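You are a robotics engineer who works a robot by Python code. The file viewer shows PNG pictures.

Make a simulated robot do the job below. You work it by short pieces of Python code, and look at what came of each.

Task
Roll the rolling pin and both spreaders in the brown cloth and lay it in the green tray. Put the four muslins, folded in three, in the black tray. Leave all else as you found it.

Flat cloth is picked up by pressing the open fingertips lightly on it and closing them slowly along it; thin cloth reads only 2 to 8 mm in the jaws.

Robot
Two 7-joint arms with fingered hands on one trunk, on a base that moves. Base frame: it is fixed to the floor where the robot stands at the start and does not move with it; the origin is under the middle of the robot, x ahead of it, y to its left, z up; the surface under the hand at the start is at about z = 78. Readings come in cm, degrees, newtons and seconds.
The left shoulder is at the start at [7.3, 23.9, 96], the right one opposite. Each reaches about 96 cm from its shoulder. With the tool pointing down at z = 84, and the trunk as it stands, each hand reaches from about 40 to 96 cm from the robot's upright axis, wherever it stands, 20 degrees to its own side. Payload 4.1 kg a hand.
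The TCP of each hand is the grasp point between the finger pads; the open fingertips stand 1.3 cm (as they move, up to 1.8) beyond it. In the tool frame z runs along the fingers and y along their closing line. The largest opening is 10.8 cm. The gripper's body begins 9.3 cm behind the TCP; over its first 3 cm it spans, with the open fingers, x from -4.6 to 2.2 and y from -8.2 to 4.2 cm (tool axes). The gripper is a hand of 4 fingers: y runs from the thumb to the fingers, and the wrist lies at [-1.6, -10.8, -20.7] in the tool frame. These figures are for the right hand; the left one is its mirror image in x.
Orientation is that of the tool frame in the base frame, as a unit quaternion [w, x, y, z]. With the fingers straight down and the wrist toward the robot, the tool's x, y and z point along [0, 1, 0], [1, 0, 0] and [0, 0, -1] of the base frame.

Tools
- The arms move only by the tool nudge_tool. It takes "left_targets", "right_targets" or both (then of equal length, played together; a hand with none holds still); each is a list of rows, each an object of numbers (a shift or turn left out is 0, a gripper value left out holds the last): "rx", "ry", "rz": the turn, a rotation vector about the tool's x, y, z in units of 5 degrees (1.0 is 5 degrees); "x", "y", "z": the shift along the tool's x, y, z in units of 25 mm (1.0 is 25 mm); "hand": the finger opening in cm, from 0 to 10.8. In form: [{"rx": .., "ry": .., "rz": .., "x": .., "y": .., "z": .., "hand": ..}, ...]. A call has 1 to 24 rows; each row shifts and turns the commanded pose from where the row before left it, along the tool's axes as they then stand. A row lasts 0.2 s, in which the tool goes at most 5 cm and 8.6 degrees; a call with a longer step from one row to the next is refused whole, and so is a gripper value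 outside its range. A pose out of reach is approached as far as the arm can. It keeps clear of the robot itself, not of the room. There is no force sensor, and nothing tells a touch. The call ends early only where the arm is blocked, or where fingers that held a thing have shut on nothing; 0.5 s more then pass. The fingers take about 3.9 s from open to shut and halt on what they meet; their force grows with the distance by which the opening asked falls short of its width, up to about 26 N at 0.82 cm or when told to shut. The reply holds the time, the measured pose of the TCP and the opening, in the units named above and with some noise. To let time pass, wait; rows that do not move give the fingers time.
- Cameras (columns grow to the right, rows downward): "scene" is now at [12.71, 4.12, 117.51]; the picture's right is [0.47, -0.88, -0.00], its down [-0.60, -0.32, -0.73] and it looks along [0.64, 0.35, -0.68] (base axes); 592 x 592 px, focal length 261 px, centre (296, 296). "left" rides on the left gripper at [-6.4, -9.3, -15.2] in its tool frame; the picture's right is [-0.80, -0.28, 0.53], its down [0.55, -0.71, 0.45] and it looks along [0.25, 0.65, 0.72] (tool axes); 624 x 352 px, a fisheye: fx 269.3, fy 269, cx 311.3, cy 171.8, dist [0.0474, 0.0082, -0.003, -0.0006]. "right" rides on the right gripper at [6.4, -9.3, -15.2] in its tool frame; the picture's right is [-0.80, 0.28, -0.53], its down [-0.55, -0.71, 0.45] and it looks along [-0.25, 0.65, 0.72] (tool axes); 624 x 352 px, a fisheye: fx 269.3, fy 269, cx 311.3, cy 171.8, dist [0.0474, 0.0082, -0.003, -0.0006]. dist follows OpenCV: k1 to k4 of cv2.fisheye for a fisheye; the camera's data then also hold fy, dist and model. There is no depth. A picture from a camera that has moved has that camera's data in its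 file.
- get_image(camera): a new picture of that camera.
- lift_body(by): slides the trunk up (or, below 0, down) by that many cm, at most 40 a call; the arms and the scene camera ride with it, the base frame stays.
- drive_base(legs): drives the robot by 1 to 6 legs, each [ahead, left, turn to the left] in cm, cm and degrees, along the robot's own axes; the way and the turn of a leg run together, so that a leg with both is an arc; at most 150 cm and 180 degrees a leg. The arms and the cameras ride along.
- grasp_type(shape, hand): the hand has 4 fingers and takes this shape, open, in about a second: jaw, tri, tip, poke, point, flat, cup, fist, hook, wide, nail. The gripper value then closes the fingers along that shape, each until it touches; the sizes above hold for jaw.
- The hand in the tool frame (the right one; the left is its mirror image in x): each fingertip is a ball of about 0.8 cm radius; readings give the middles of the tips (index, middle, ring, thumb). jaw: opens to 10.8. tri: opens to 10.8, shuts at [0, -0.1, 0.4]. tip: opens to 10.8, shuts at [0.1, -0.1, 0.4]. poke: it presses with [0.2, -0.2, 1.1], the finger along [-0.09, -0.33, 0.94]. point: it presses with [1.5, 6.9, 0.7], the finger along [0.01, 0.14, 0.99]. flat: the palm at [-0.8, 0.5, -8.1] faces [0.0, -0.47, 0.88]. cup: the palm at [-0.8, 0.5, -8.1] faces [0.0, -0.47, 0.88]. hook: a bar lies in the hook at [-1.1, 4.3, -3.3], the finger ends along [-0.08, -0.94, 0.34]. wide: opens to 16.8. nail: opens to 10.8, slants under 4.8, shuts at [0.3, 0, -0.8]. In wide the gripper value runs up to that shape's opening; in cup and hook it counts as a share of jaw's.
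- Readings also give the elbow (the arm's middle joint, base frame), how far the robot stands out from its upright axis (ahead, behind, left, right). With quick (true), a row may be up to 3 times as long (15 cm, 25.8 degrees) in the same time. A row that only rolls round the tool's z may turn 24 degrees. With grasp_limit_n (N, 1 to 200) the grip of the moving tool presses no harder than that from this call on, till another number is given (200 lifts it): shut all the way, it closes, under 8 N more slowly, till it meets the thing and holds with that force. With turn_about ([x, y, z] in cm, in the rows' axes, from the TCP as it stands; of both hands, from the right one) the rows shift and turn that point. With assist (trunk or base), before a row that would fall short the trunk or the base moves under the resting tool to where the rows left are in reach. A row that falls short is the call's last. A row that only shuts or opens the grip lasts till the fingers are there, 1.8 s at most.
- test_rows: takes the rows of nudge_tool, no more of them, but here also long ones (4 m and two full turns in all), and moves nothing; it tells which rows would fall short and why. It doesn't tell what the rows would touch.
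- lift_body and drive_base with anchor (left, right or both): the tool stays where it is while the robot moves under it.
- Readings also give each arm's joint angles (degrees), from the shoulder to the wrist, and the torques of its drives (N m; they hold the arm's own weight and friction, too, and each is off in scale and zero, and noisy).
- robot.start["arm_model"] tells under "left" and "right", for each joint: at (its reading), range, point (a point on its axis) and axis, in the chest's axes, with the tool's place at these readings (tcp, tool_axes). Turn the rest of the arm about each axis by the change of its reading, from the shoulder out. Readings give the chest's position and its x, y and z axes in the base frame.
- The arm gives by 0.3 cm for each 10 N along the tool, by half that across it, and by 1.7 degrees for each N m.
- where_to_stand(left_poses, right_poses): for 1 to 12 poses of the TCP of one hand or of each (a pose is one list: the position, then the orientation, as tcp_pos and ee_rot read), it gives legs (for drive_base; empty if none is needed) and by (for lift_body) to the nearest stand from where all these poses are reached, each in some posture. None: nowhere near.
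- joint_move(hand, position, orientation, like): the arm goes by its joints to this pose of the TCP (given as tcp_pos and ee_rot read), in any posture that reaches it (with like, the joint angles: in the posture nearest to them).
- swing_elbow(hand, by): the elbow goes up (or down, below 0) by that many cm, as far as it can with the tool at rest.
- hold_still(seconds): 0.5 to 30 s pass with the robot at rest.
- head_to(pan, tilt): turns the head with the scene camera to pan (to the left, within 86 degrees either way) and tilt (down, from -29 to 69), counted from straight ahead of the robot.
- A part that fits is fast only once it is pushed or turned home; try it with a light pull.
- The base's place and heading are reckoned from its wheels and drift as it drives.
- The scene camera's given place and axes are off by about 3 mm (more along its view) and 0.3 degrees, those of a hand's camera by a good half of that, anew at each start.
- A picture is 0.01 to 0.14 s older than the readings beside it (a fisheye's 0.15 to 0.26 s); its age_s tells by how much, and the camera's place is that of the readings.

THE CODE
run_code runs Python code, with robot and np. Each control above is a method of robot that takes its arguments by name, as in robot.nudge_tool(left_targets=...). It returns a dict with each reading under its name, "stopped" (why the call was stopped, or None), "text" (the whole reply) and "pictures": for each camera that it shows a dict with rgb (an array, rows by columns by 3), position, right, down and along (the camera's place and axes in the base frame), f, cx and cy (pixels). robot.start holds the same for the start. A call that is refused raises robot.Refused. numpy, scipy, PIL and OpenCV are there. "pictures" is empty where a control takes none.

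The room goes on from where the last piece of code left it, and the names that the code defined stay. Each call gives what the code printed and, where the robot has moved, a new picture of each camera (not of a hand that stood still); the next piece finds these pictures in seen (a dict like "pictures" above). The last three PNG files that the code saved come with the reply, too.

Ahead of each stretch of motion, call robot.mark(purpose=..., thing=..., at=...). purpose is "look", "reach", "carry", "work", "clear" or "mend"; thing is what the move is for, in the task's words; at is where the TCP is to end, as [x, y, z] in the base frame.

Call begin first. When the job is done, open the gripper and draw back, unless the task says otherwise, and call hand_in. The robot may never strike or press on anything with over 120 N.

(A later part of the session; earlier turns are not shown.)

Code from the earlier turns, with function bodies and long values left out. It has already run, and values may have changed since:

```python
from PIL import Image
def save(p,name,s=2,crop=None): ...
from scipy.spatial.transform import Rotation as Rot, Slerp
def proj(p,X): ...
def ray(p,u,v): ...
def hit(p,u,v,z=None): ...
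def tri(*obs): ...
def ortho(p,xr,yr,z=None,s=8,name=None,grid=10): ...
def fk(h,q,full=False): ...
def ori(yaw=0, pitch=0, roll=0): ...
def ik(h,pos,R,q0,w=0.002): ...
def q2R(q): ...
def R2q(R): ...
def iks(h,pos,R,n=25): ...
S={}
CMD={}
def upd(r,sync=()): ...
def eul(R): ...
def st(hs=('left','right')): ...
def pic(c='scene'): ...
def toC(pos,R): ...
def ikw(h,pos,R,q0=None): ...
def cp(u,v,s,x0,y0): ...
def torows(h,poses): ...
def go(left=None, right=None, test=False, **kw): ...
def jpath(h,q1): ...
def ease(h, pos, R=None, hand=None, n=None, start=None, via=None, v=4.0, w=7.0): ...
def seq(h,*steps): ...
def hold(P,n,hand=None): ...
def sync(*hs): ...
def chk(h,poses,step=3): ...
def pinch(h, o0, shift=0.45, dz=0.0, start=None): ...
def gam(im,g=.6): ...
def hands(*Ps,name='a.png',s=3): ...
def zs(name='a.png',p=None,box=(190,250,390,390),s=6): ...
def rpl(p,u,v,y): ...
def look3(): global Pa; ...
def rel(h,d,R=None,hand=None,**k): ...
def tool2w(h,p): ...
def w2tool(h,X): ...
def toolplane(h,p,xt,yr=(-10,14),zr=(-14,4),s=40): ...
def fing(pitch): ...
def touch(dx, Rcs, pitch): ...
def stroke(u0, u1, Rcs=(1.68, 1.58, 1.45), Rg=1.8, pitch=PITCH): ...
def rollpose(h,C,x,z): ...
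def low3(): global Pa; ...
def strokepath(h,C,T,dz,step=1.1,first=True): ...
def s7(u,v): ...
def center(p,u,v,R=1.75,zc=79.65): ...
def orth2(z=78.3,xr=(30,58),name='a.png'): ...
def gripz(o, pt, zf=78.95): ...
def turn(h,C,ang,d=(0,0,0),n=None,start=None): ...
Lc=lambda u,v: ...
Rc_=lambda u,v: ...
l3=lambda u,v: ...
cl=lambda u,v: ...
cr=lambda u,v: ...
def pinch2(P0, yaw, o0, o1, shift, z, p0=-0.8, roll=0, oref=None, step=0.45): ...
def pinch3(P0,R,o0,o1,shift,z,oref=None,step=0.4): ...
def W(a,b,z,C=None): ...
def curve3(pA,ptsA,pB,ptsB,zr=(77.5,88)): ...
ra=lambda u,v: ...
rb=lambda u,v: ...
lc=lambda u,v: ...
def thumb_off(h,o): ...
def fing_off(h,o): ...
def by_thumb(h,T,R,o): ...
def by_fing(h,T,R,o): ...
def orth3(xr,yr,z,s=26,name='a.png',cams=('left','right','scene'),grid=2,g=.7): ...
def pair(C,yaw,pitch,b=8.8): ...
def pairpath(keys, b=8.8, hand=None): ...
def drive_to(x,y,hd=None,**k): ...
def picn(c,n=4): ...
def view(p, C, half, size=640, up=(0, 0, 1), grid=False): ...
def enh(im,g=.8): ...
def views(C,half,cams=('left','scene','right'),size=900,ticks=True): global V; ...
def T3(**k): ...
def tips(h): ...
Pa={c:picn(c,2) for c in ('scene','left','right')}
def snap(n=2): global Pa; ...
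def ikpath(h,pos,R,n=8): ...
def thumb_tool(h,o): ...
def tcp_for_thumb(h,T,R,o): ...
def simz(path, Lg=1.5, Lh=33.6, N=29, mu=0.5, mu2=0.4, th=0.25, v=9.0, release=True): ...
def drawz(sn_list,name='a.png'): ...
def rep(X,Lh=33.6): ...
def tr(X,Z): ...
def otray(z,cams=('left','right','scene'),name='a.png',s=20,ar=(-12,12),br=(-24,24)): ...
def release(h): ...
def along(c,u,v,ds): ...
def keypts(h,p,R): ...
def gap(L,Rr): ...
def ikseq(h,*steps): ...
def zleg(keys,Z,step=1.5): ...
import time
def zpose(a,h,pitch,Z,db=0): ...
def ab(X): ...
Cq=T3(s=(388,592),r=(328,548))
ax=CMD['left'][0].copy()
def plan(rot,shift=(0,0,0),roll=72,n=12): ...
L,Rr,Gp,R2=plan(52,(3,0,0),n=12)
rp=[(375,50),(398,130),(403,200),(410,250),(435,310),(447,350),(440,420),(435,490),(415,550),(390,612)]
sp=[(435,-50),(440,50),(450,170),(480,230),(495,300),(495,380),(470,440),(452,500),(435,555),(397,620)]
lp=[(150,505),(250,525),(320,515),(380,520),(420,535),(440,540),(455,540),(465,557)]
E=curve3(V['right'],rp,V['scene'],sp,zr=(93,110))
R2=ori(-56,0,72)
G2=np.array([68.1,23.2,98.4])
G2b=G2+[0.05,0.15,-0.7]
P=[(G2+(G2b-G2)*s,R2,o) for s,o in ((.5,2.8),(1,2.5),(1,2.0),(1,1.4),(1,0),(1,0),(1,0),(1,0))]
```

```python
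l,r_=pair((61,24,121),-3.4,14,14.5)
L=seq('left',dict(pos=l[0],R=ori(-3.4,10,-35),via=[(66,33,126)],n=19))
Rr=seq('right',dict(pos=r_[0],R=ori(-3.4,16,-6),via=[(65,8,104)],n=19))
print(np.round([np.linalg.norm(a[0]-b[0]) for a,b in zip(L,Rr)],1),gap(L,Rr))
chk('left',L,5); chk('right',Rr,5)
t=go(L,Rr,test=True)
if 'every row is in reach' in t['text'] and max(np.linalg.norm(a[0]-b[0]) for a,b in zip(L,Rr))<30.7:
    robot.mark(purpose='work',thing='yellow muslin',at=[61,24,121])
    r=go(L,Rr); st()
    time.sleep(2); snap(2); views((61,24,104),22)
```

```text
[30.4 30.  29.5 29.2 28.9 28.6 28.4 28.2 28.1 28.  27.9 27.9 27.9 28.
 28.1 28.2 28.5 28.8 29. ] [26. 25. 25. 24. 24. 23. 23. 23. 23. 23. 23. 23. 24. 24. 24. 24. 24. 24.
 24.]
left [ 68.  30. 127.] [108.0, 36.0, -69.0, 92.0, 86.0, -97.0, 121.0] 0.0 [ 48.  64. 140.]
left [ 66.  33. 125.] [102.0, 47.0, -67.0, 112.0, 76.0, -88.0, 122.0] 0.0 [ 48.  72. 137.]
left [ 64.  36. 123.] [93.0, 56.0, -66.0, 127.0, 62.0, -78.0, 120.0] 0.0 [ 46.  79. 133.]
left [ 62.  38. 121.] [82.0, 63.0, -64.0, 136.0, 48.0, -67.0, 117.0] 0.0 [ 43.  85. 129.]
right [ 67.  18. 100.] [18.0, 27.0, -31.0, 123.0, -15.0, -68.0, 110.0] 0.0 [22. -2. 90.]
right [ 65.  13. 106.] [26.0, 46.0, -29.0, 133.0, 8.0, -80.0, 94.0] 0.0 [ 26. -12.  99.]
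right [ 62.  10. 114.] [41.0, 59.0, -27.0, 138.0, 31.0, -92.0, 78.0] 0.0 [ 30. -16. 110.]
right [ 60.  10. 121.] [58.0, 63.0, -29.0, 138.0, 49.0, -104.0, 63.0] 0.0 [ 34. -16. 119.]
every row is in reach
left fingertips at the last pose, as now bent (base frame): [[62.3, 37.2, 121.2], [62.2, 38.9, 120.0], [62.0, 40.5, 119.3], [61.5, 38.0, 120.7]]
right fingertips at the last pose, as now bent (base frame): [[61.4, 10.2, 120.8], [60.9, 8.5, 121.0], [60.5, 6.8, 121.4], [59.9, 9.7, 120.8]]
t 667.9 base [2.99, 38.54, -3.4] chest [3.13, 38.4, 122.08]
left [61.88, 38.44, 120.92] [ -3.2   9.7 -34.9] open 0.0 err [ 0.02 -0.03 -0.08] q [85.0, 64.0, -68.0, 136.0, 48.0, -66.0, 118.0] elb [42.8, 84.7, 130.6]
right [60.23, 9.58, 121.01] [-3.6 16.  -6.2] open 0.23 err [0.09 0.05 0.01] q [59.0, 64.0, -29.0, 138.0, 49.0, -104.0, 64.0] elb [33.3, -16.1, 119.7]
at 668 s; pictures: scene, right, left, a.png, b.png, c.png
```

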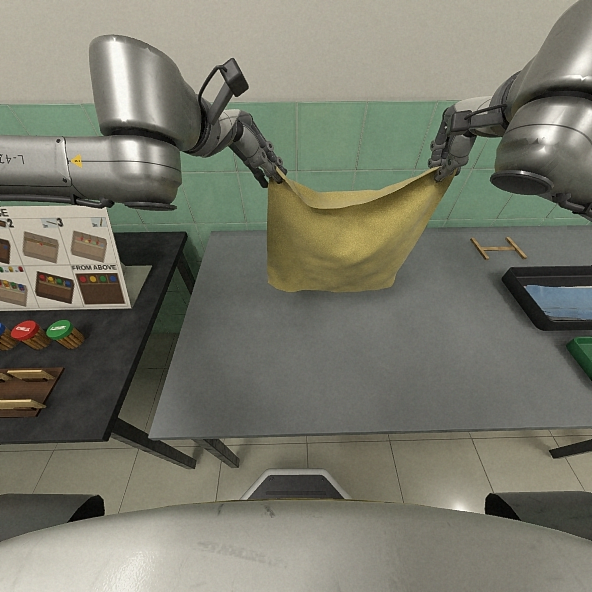

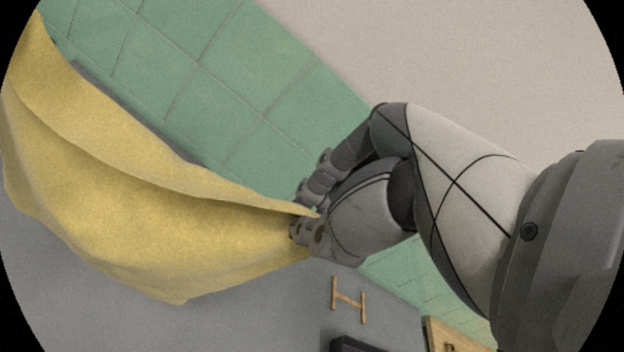

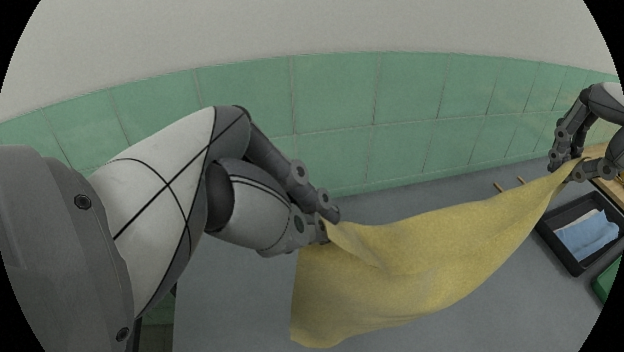

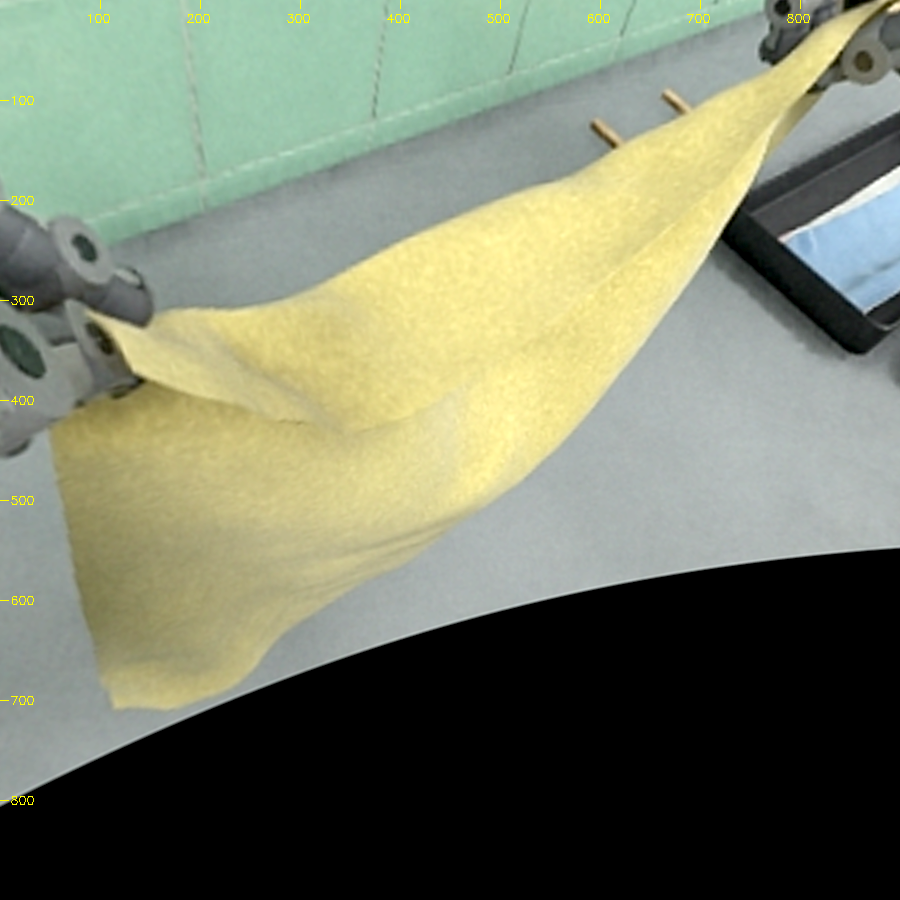

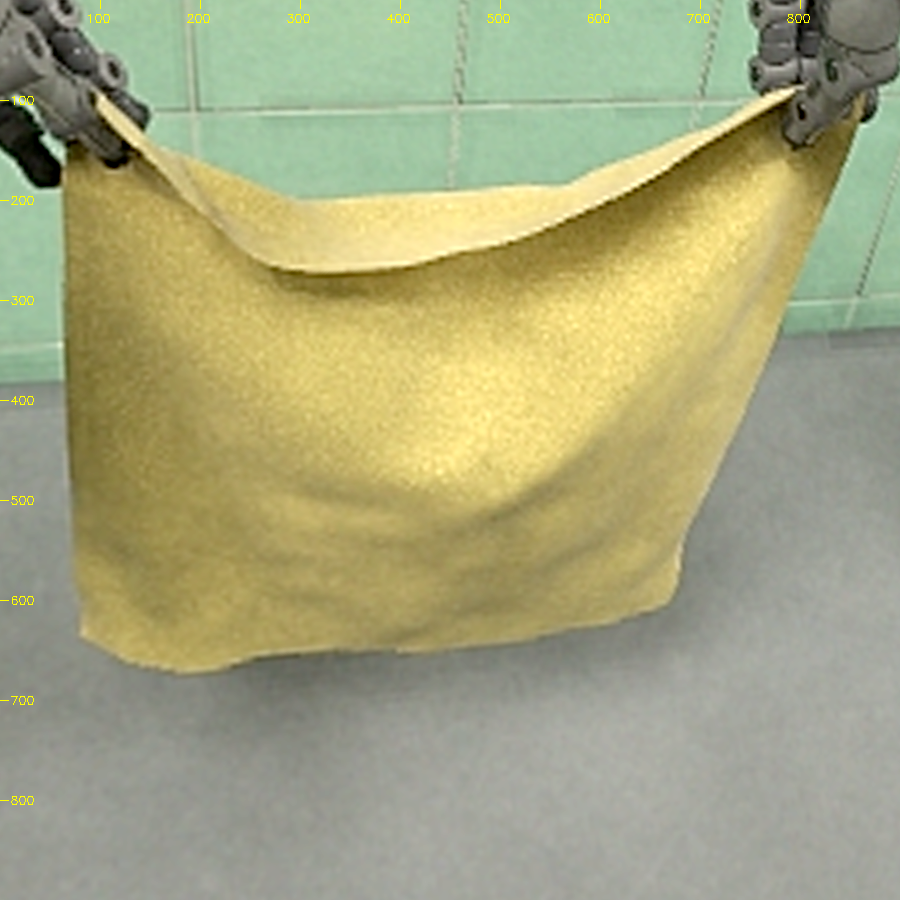

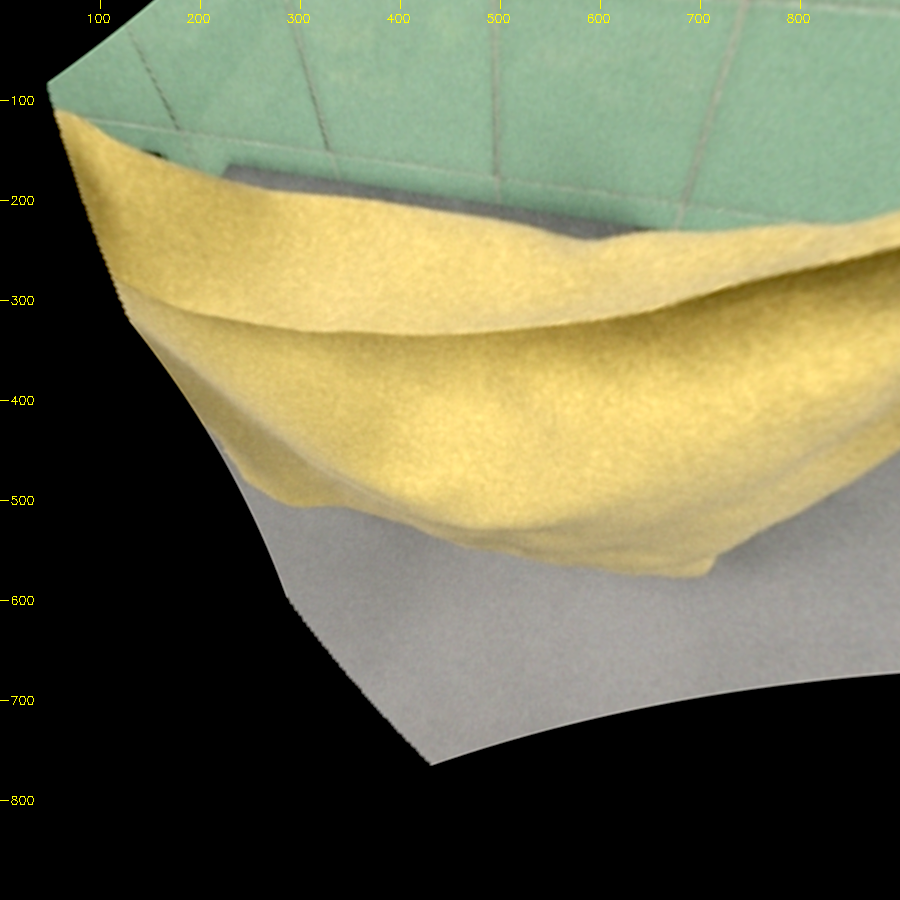

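```python
print('BL',T3(l=(113,708),s=(80,636)),'BR',T3(s=(676,600),r=(708,573)))
top=curve3(V['scene'],[(90,88),(150,158),(200,208),(270,267),(350,275),(430,262),(510,244),(590,208),(670,168),(740,122),(800,88)],V['left'],[(88,312),(140,378),(200,398),(280,420),(350,431),(420,415),(500,372),(600,290),(700,210),(770,130),(850,30),(900,0)],zr=(110,125))
print(top); print(np.linalg.norm(np.diff(top[:,:3],axis=0),axis=1).round(1),np.linalg.norm(np.diff(top[:,:3],axis=0),axis=1).sum())
fold=curve3(V['scene'],[(180,155),(240,178),(300,200),(400,196),(500,187),(570,183),(640,155),(720,125)],V['left'],[(150,315),(240,310),(320,290),(400,243),(500,200),(570,178),(650,130),(760,75)],zr=(110,125)); print(fold)
Xf=np.vstack([tips('left')[[0,1,3]].mean(0),fold[:,:3],tips('right')[[0,1,3]].mean(0)]); print(np.linalg.norm(np.diff(Xf,axis=0),axis=1).sum(),np.linalg.norm(Xf[0]-Xf[-1]))
print(curve3(V['scene'],[(130,662),(190,672),(260,657),(340,650),(420,652),(520,640),(600,625)],V['right'],[(215,440),(250,485),(300,507),(345,505),(420,530),(480,548),(560,565),(640,575),(708,573)],zr=(82,95)))
```

```text
BL (array([63.41, 42.6 , 91.51]), [0.22, 0.22]) BR (array([63.49,  7.8 , 87.89]), [0.06, 0.06])
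[[ 58.25  38.85 124.21   7.92]
 [ 59.28  37.04 121.     0.88]
 [ 59.24  35.35 118.86   0.96]
 [ 59.09  32.75 116.14   0.25]
 [ 58.44  29.62 115.93   1.16]
 [ 58.23  26.39 116.43   0.42]
 [ 58.52  22.97 116.86   1.16]
 [ 58.33  19.79 118.43   0.6 ]
 [ 58.57  16.49 119.93   0.54]
 [ 59.08  13.54 121.57   1.7 ]
 [ 59.58  10.92 122.71   0.87]]
[3.8 2.7 3.8 3.2 3.3 3.5 3.6 3.6 3.4 2.9] 33.755854059738795
[[ 63.3   35.79 119.07   0.84]
 [ 63.29  33.42 117.93   0.65]
 [ 63.91  30.84 116.43   0.74]
 [ 64.45  26.31 116.07   0.97]
 [ 63.89  21.89 116.57   0.93]
 [ 63.13  18.9  117.     0.99]
 [ 62.43  16.12 118.57   1.39]
 [ 61.21  13.25 120.43   1.47]]
31.603964522913827 28.593445441608154
[[61.58 40.35 90.98  0.47]
 [60.99 37.32 90.23  0.39]
 [61.59 33.52 89.99  0.11]
 [61.33 29.15 89.99  0.58]
 [61.35 24.54 88.87  0.22]
 [61.34 18.61 88.75  0.72]
 [61.96 13.43 88.38  0.4 ]]
at 668 s; pictures: none, as the robot has not moved
```

```python
l,r_=pair((62,24.5,119.5),-3.4,5,15.3)
L=seq('left',dict(pos=l[0]+[0,0,-1.4],R=ori(-3.4,2,-35),n=5)); Rr=seq('right',dict(pos=r_[0]+[0,0,1.4],R=ori(-3.4,6,-6),n=5))
chk('left',L,5); chk('right',Rr,5)
t=go(L,Rr,test=True)
if 'every row is in reach' in t['text']:
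    robot.mark(purpose='carry',thing='yellow muslin',at=[55,-57,119.5])
    r=go(L,Rr); st(); snap(1)
    ok=all(S[h+'_opening']<0.8 for h in ('left','right')) if 'left_opening' in S else True
    views((62,24,104),22)
```

```text
left [ 63.  40. 118.] [83.0, 66.0, -68.0, 131.0, 57.0, -57.0, 109.0] 0.0 [ 42.  86. 130.]
right [ 61.   9. 121.] [63.0, 62.0, -30.0, 130.0, 59.0, -108.0, 62.0] 0.0 [ 36. -15. 121.]
every row is in reach
left fingertips at the last pose, as now bent (base frame): [[63.3, 38.5, 118.3], [63.3, 40.1, 117.0], [63.1, 41.8, 116.4], [62.5, 39.3, 117.8]]
right fingertips at the last pose, as now bent (base frame): [[62.3, 9.9, 120.5], [61.9, 8.1, 120.8], [61.3, 6.5, 121.2], [60.8, 9.4, 120.7]]
t 670.7 base [2.99, 38.53, -3.4] chest [3.15, 38.41, 122.29]
left [62.97, 39.66, 118.05] [ -3.7   2.3 -34.8] open 0.0 err [ 0.06 -0.11 -0.05] q [83.0, 66.0, -68.0, 132.0, 56.0, -58.0, 110.0] elb [41.9, 86.0, 130.0]
right [61.2, 9.18, 120.88] [-3.4  5.9 -6.2] open 0.08 err [ 0.11 -0.05 -0.02] q [67.0, 67.0, -36.0, 131.0, 62.0, -102.0, 65.0] elb [33.6, -16.1, 124.3]
at 671 s; pictures: scene, right, left, a.png, b.png, c.png
```

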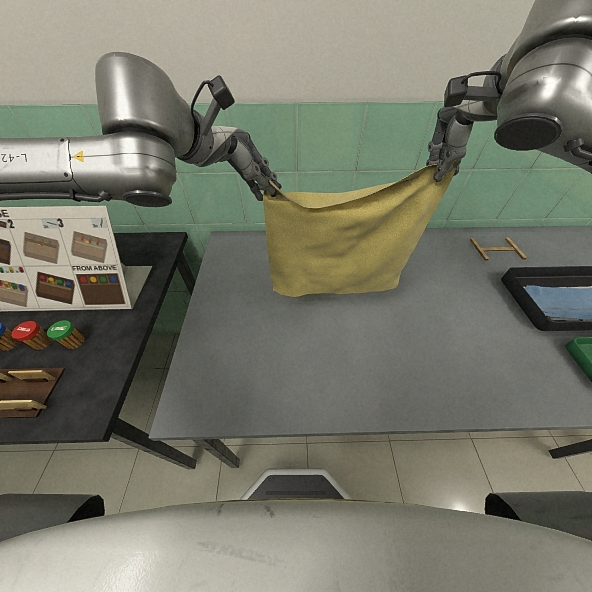

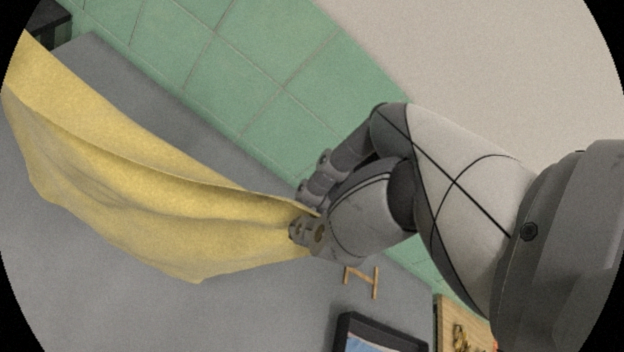

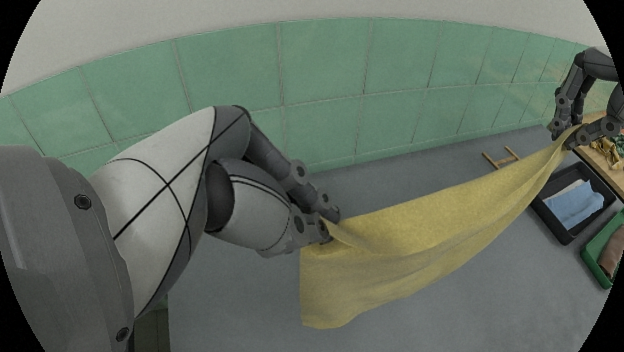

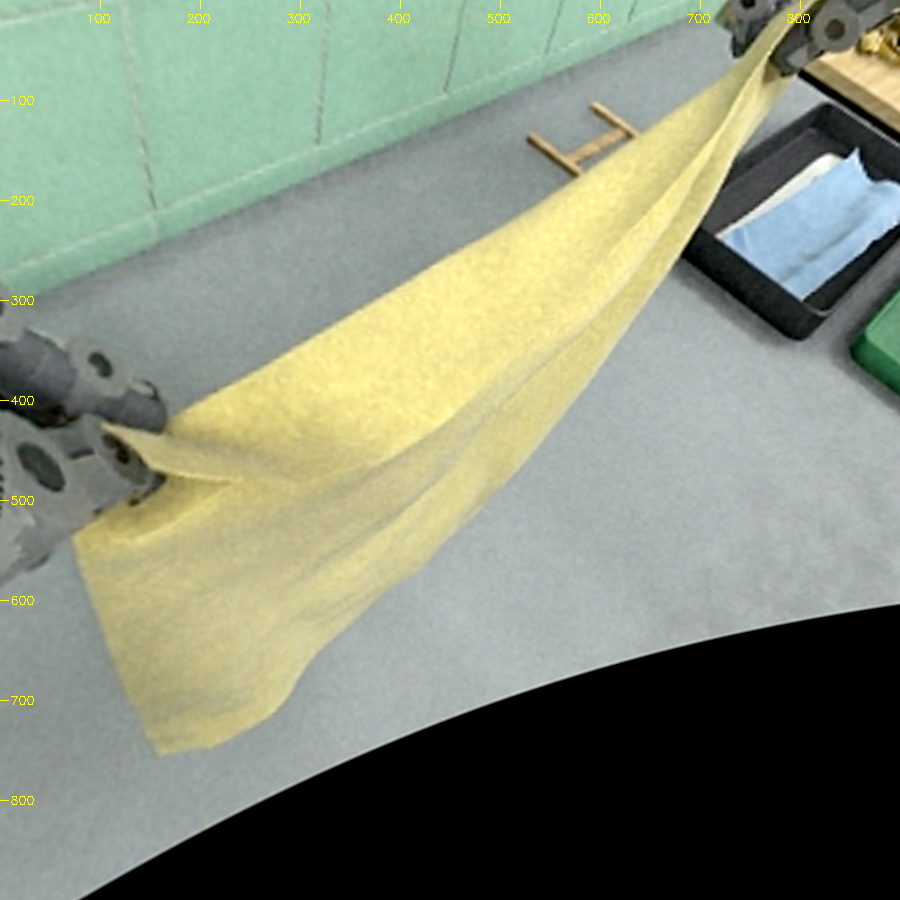

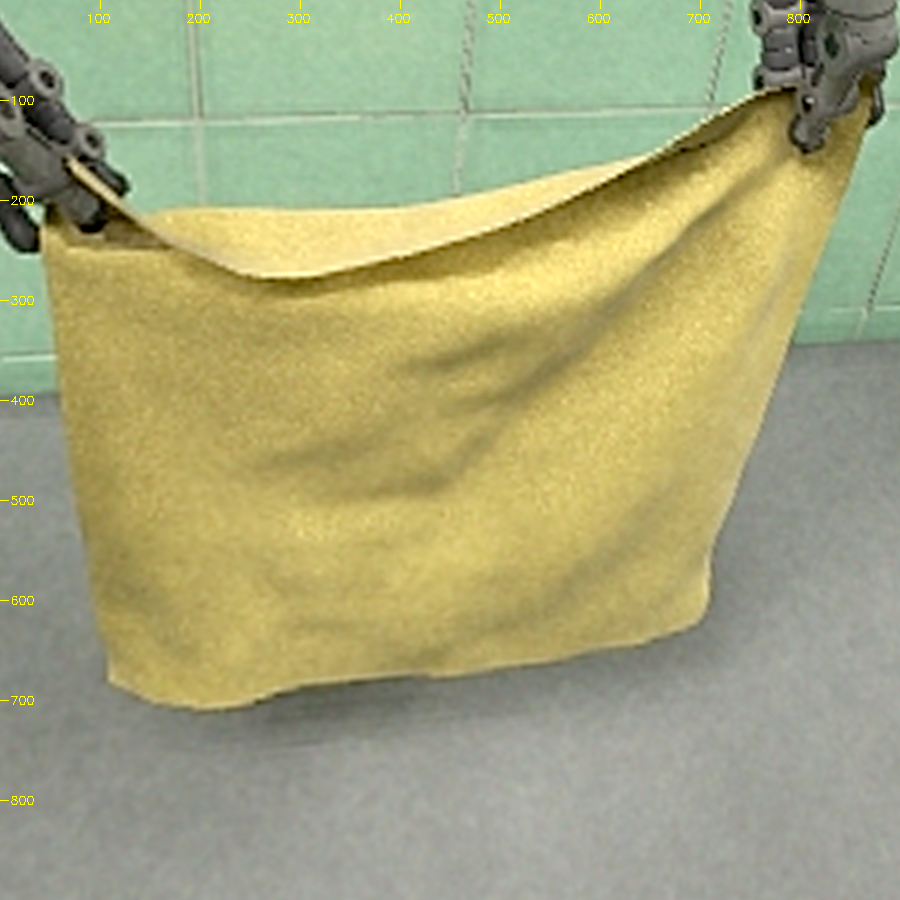

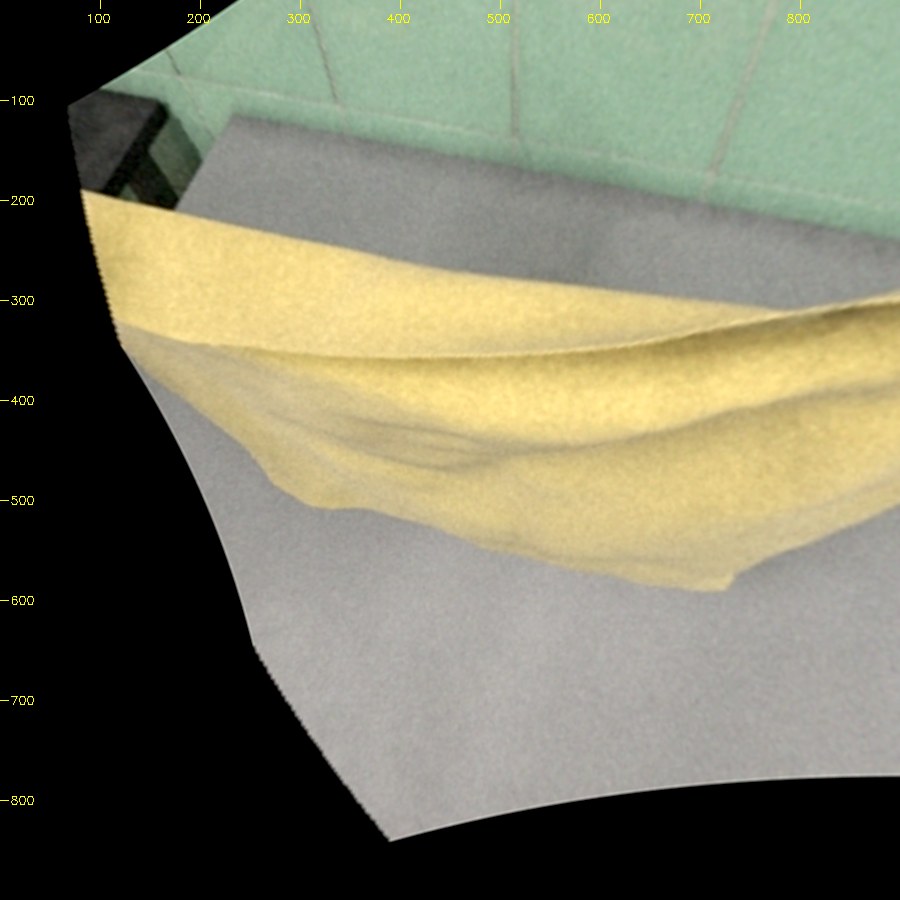

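```python
B=T3(s=(68,160),l=(103,424)); Le=T3(s=(45,212),l=(75,538)); pin=tips('left')[[0,1,3]].mean(0)
print('B',B,'left edge',Le,'pinch',pin, (B[0]-pin).round(1),(Le[0]-pin).round(1))
top=curve3(V['scene'],[(120,212),(170,245),(240,273),(310,278),(400,259),(500,228),(600,180),(680,140),(760,92)],V['left'],[(103,424),(150,468),(230,481),(310,482),(380,463),(450,418),(550,335),(640,235),(720,130),(780,30)],zr=(110,125)); print(top)
fold=curve3(V['left'],[(180,412),(260,367),(350,315),(450,258),(550,195),(650,128)],V['right'],[(0,175),(82,192),(175,210),(320,245),(450,270),(600,290),(780,312)],zr=(110,125)); print(fold)
print('BL',T3(l=(160,755),s=(110,682)),'BR',T3(s=(706,622),r=(728,589)))
print(curve3(V['scene'],[(150,703),(210,709),(290,688),(400,675),(520,665),(620,645)],V['right'],[(240,440),(275,485),(320,508),(360,508),(430,525),(500,552),(580,570),(660,585),(728,589)],zr=(82,95)))
ims=[enh(view(Pa[c],pin+[-1,0,1],5,700)['rgb']) for c in ('left','scene')]; Image.fromarray(np.hstack(ims)).save('a.png')
```

```text
B (array([ 62.32,  39.92, 120.11]), [0.22, 0.22]) left edge (array([ 61.62,  41.22, 118.19]), [0.04, 0.04]) pinch [ 63.03666667  39.27666667 117.75333333] [-0.7  0.6  2.4] [-1.4  1.9  0.4]
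[[ 60.91  38.37 118.43   0.87]
 [ 60.18  36.61 117.29   0.55]
 [ 59.43  34.01 116.29   1.27]
 [ 59.3   31.25 115.93   1.05]
 [ 59.15  27.63 116.64   1.51]
 [ 59.31  23.5  117.71   0.35]
 [ 59.73  19.32 119.43   0.35]
 [ 60.26  15.88 120.79   0.97]
 [ 61.13  12.3  122.36   2.64]]
[[ 66.47  35.47 112.36   0.31]
 [ 66.62  31.98 111.93   0.19]
 [ 66.17  28.   112.5    0.41]
 [ 65.04  23.97 114.14   0.15]
 [ 64.04  19.61 115.93   0.5 ]
 [ 63.34  14.28 117.5    1.2 ]]
BL (array([63.41, 41.32, 88.76]), [0.23, 0.23]) BR (array([63.42,  6.21, 87.06]), [0.06, 0.06])
[[62.   39.54 88.19  0.34]
 [61.23 36.42 87.94  0.52]
 [61.68 32.01 88.25  0.72]
 [61.8  25.78 87.94  0.69]
 [61.65 18.72 87.57  0.2 ]
 [62.13 12.41 87.57  0.48]]
at 671 s; pictures: a.png
```

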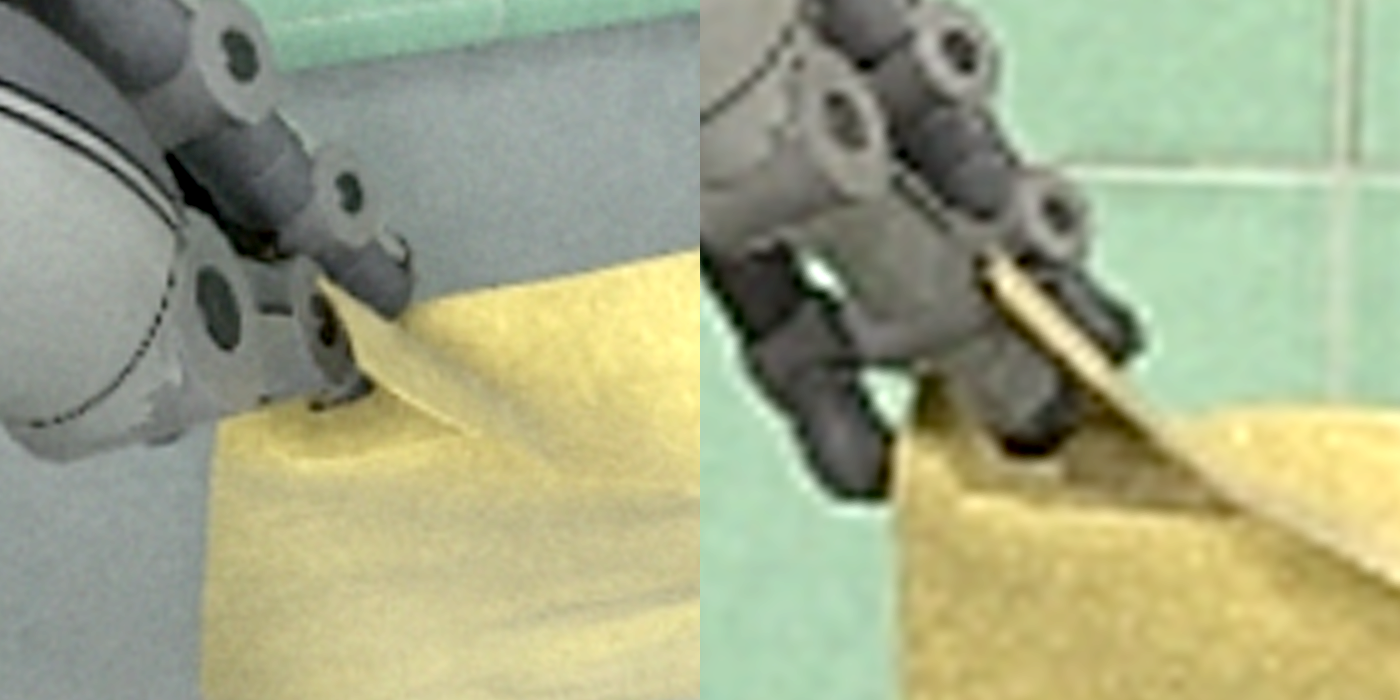

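```python
l,r_=pair((63.5,24.5,119.5),-3.4,5,15.35)
L=seq('left',dict(pos=l[0]+[0,0,-1.7],R=ori(-3.4,-10,-72),n=7)); Rr=seq('right',dict(pos=r_[0]+[0,0,1.7],R=ori(-3.4,0,-6),n=7))
chk('left',L,6); chk('right',Rr,6)
t=go(L,Rr,test=True)
if 'every row is in reach' in t['text']:
    r=go(L,Rr); st(); time.sleep(1.5); snap(2)
    views((63,24,104),22)
```

```text
left [ 63.  40. 118.] [81.0, 67.0, -67.0, 131.0, 57.0, -54.0, 109.0] 0.0 [ 42.  87. 129.]
left [ 64.  40. 118.] [65.0, 69.0, -63.0, 123.0, 67.0, -14.0, 102.0] 0.0 [ 39.  90. 123.]
right [ 61.   9. 121.] [67.0, 67.0, -36.0, 130.0, 62.0, -102.0, 64.0] 0.0 [ 34. -16. 124.]
right [ 63.   9. 121.] [70.0, 64.0, -37.0, 123.0, 67.0, -104.0, 62.0] 0.0 [ 36. -15. 125.]
every row is in reach
left fingertips at the last pose, as now bent (base frame): [[64.7, 38.8, 118.7], [64.6, 39.4, 116.6], [64.5, 40.5, 115.1], [64.0, 39.4, 117.8]]
right fingertips at the last pose, as now bent (base frame): [[63.7, 9.8, 120.6], [63.3, 8.1, 120.9], [62.8, 6.4, 121.5], [62.3, 9.3, 121.0]]
t 673.1 base [2.99, 38.53, -3.4] chest [3.15, 38.45, 122.22]
left [64.47, 39.79, 117.76] [ -4.1  -9.6 -71.9] open 0.0 err [ 0.06 -0.03 -0.04] q [64.0, 68.0, -62.0, 123.0, 68.0, -16.0, 101.0] elb [38.6, 90.0, 122.1]
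right [62.7, 9.17, 121.18] [-3.2 -0.2 -6.2] open 0.08 err [ 0.11 -0.01 -0.02] q [73.0, 67.0, -41.0, 124.0, 69.0, -101.0, 63.0] elb [34.6, -15.2, 126.8]
at 673 s; pictures: scene, right, left, a.png, b.png, c.png
```

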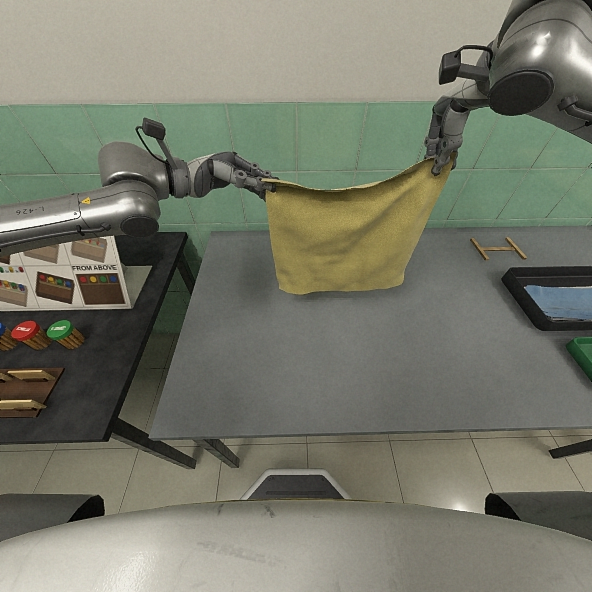

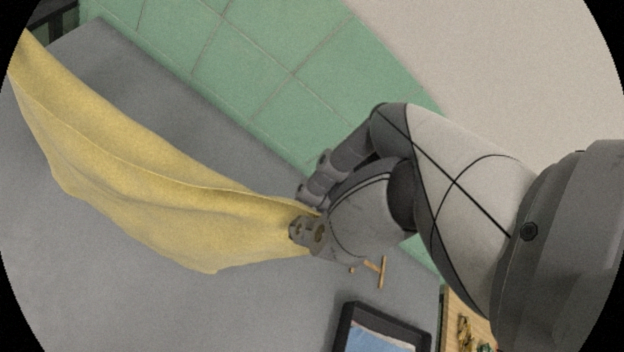

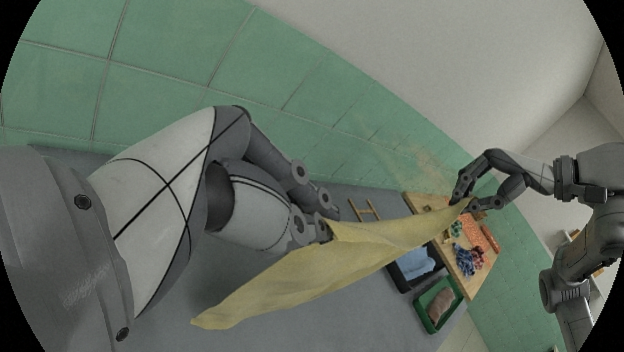

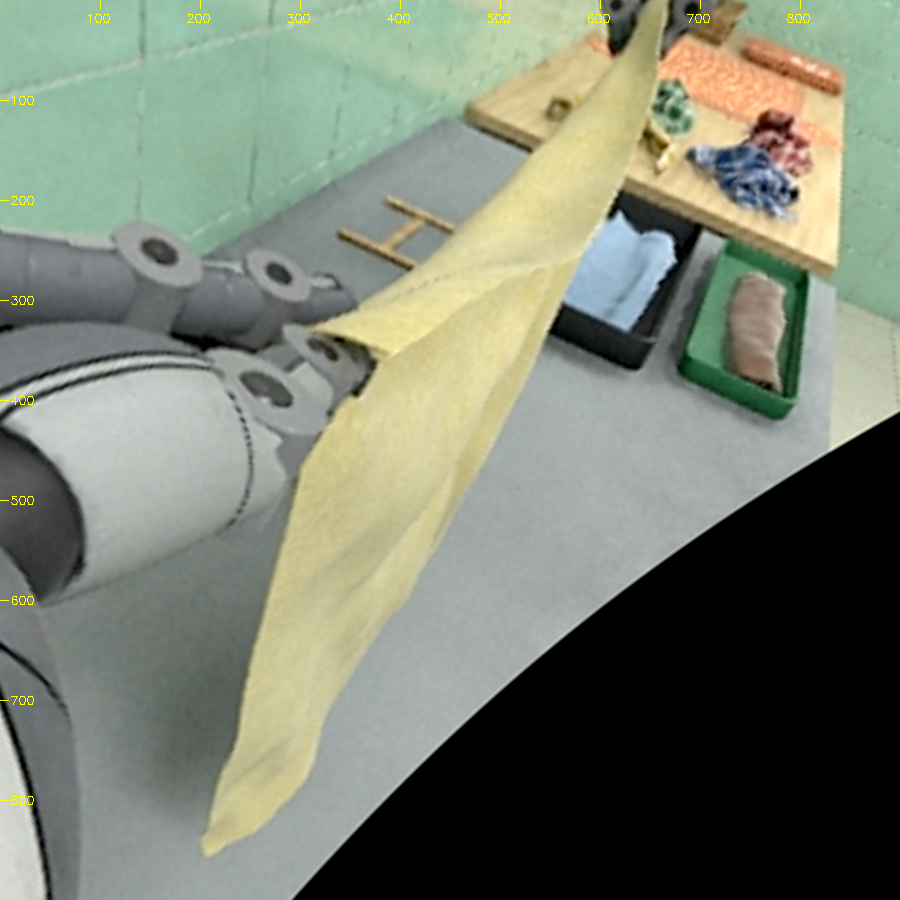

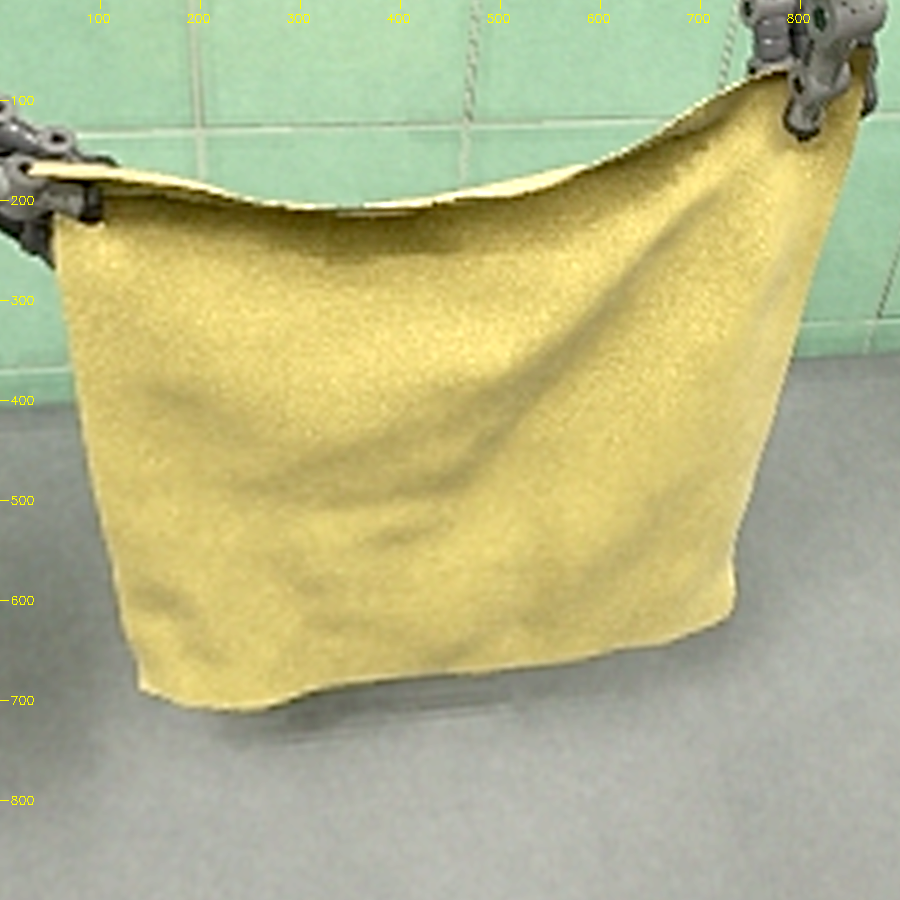

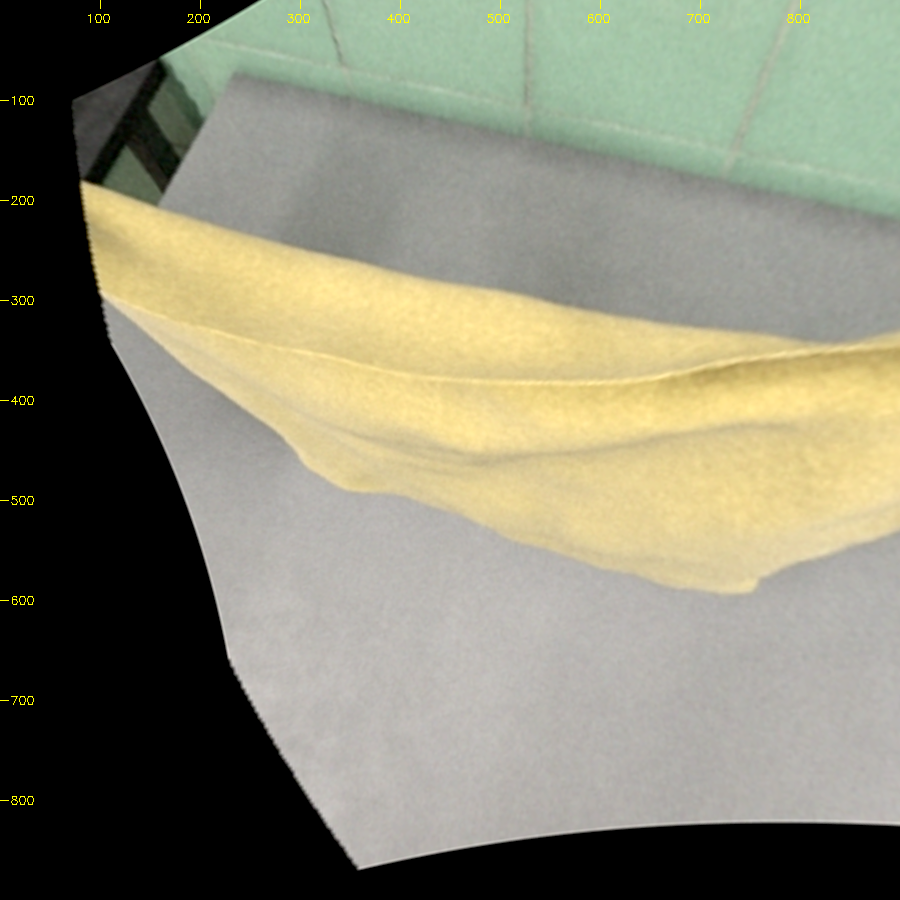

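```python
robot.mark(purpose='carry',thing='yellow muslin',at=[56,-57,119.5])
drive_to(-5,-44); st()
time.sleep(2); snap(3); views((57,-58,100),26)
```

```text
[-3.08, -82.86, 0.0] None
t 678.4 base [-5.93, -43.86, -3.8] chest [-5.35, -44.12, 122.22]
left [55.98, -43.6, 117.74] [ -5.2  -9.2 -71.9] open 0.0 err [0. 0. 0.] q [64.0, 68.0, -62.0, 123.0, 68.0, -16.0, 101.0] elb [30.8, 7.0, 122.1]
right [53.83, -74.17, 121.18] [-4.  -0.1 -6.3] open 0.08 err [0. 0. 0.] q [73.0, 67.0, -41.0, 124.0, 69.0, -101.0, 63.0] elb [25.3, -98.2, 126.8]
at 678 s; pictures: scene, right, left, a.png, b.png, c.png
```

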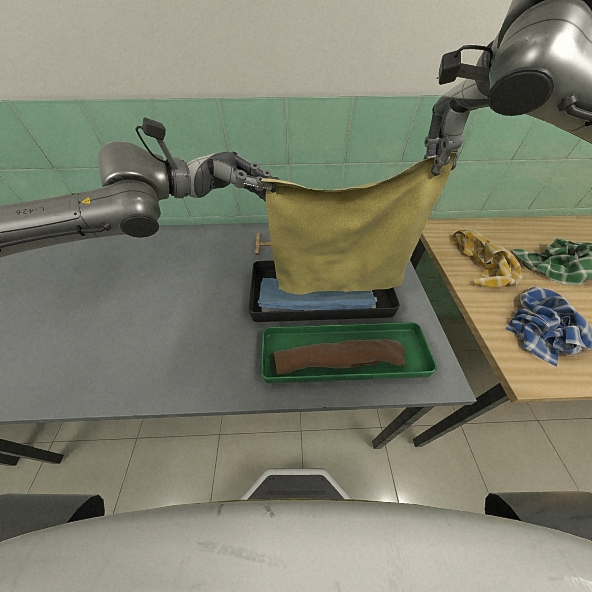

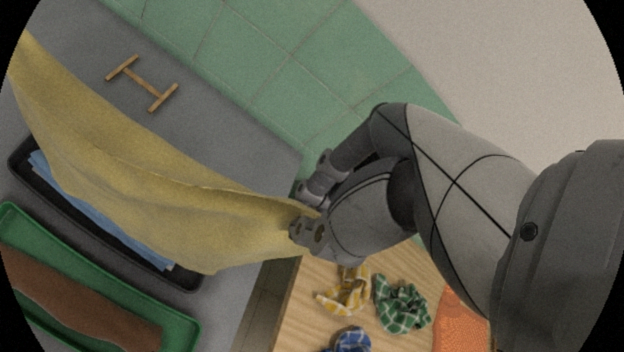

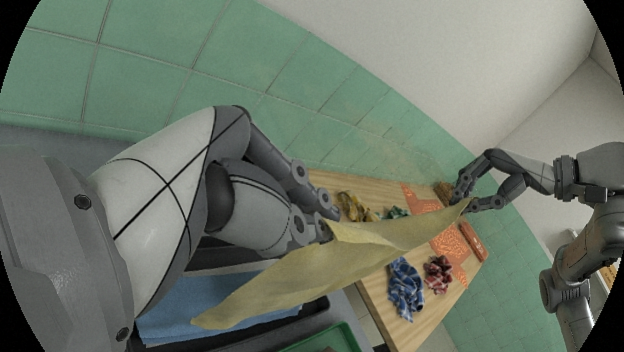

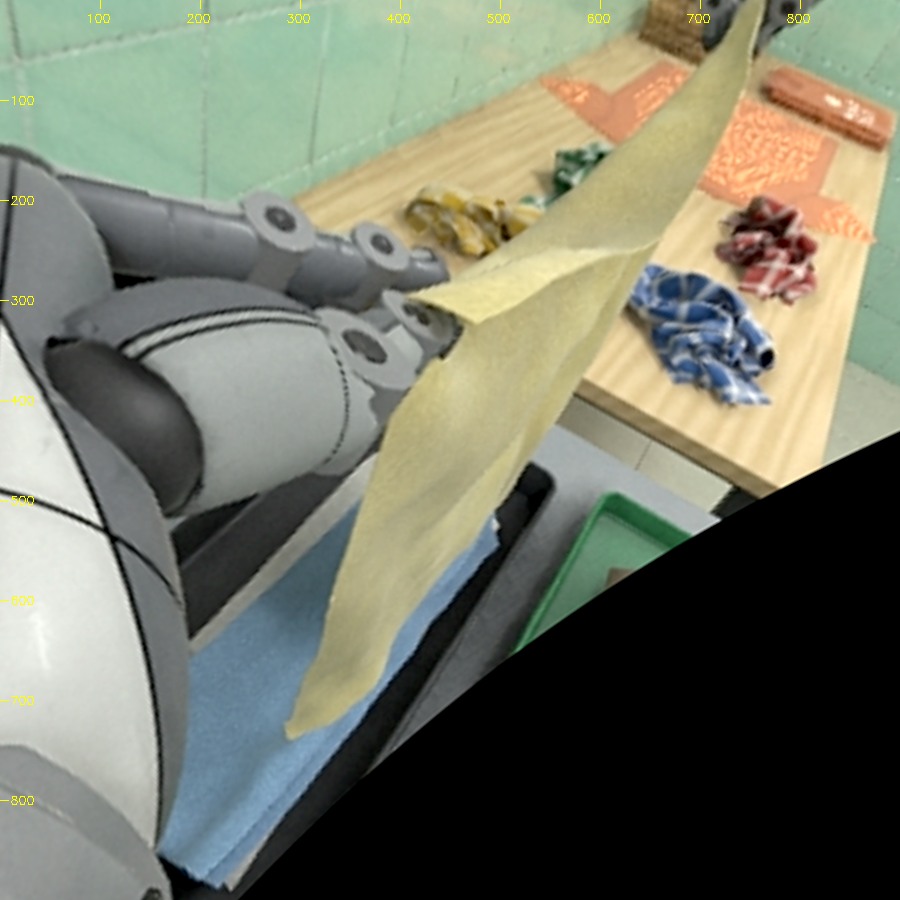

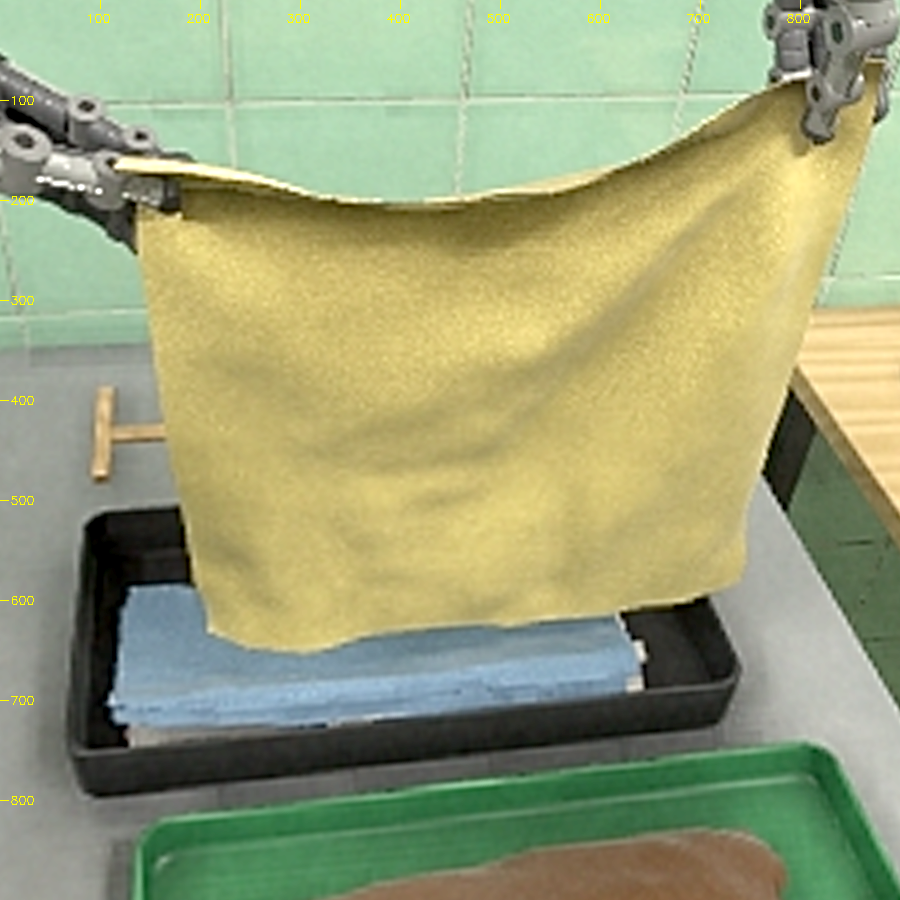

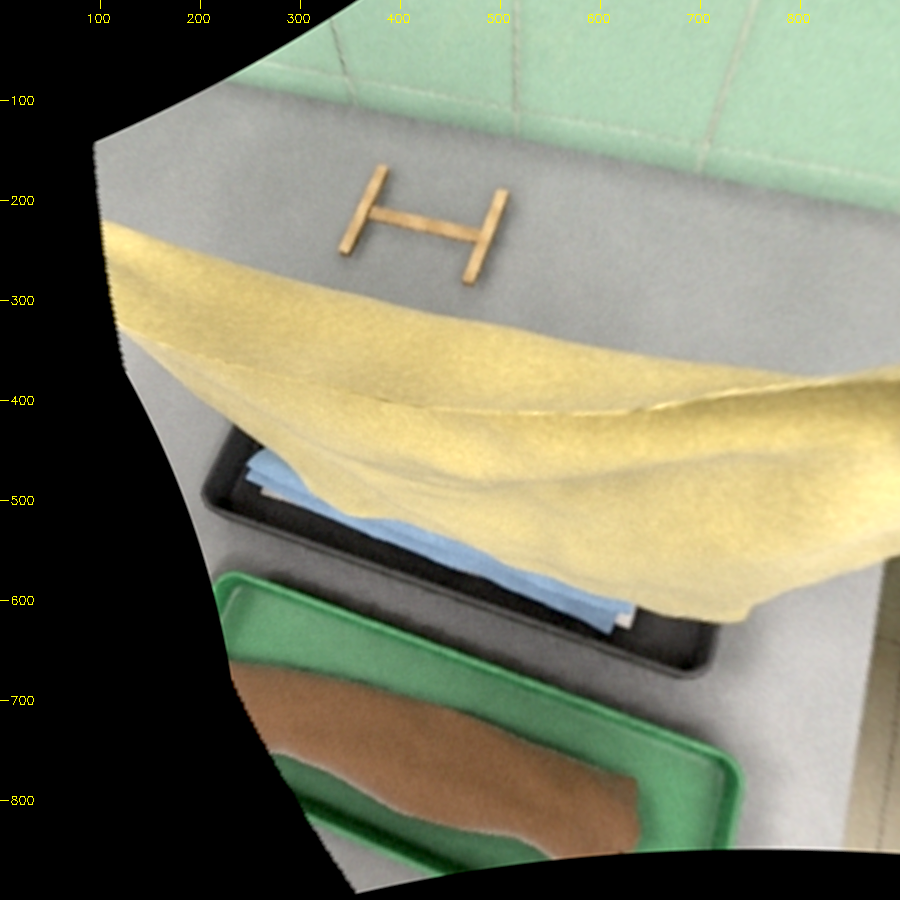

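```python
BL=T3(l=(290,740),s=(210,632)); BR=T3(s=(742,582),r=(745,621)); print(BL,BR,ab(BL[0]),ab(BR[0]))
print(ab(curve3(V['scene'],[(250,646),(305,652),(370,635),(470,626),(570,618),(670,604)],V['right'],[(290,455),(315,495),(350,517),(385,518),(440,535),(520,575),(600,597),(680,616),(745,621)],zr=(82,95))[:,:3]))
print('hands',ab(CMD['left'][0]),ab(CMD['right'][0]))
for nm,k in dict(blueNL=dict(l=(213,886),s=(113,722),r=(246,478)),blueNR=dict(l=(497,545),s=(625,692),r=(611,632)),rimNL=dict(s=(72,748),r=(203,492)),rimNR=dict(s=(738,680),r=(700,674),l=(553,482))).items():
    X_,e=T3(**k); print(nm,ab(X_),e)
for nm,uv in dict(NL=(72,750),NR=(738,682),FL=(88,514)).items(): print(nm,ab(hit(V['scene'],*uv,83)))
otray(81.0,cams=('left','right','scene'))
```

```text
(array([ 56.24, -43.72,  87.75]), [0.27, 0.27]) (array([ 54.95, -78.5 ,  87.86]), [0.2, 0.2]) [-5.6 14.1 87.8] [ -5.1 -20.7  87.9]
[[ -6.6  12.   87.1]
 [ -7.5   8.6  87.2]
 [ -6.8   4.5  87.5]
 [ -7.1  -1.7  87.9]
 [ -7.3  -8.1  88.2]
 [ -6.5 -15.   87.9]]
hands [ -5.9  14.2 117.7] [ -6.4 -16.4 121.2]
blueNL [-6.4 20.6 80.8] [0.43, 0.33, 0.13]
blueNR [ -7.7 -13.1  80. ] [0.32, 0.41, 0.43]
rimNL [-9.3 23.  82.1] [0.05, 0.05]
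rimNR [ -8.9 -20.1  82.8] [0.23, 0.03, 0.24]
NL [-10.2  22.8  83. ]
NR [ -9.5 -19.8  83. ]
FL [10.7 23.5 83. ]
at 678 s; pictures: a.png
```

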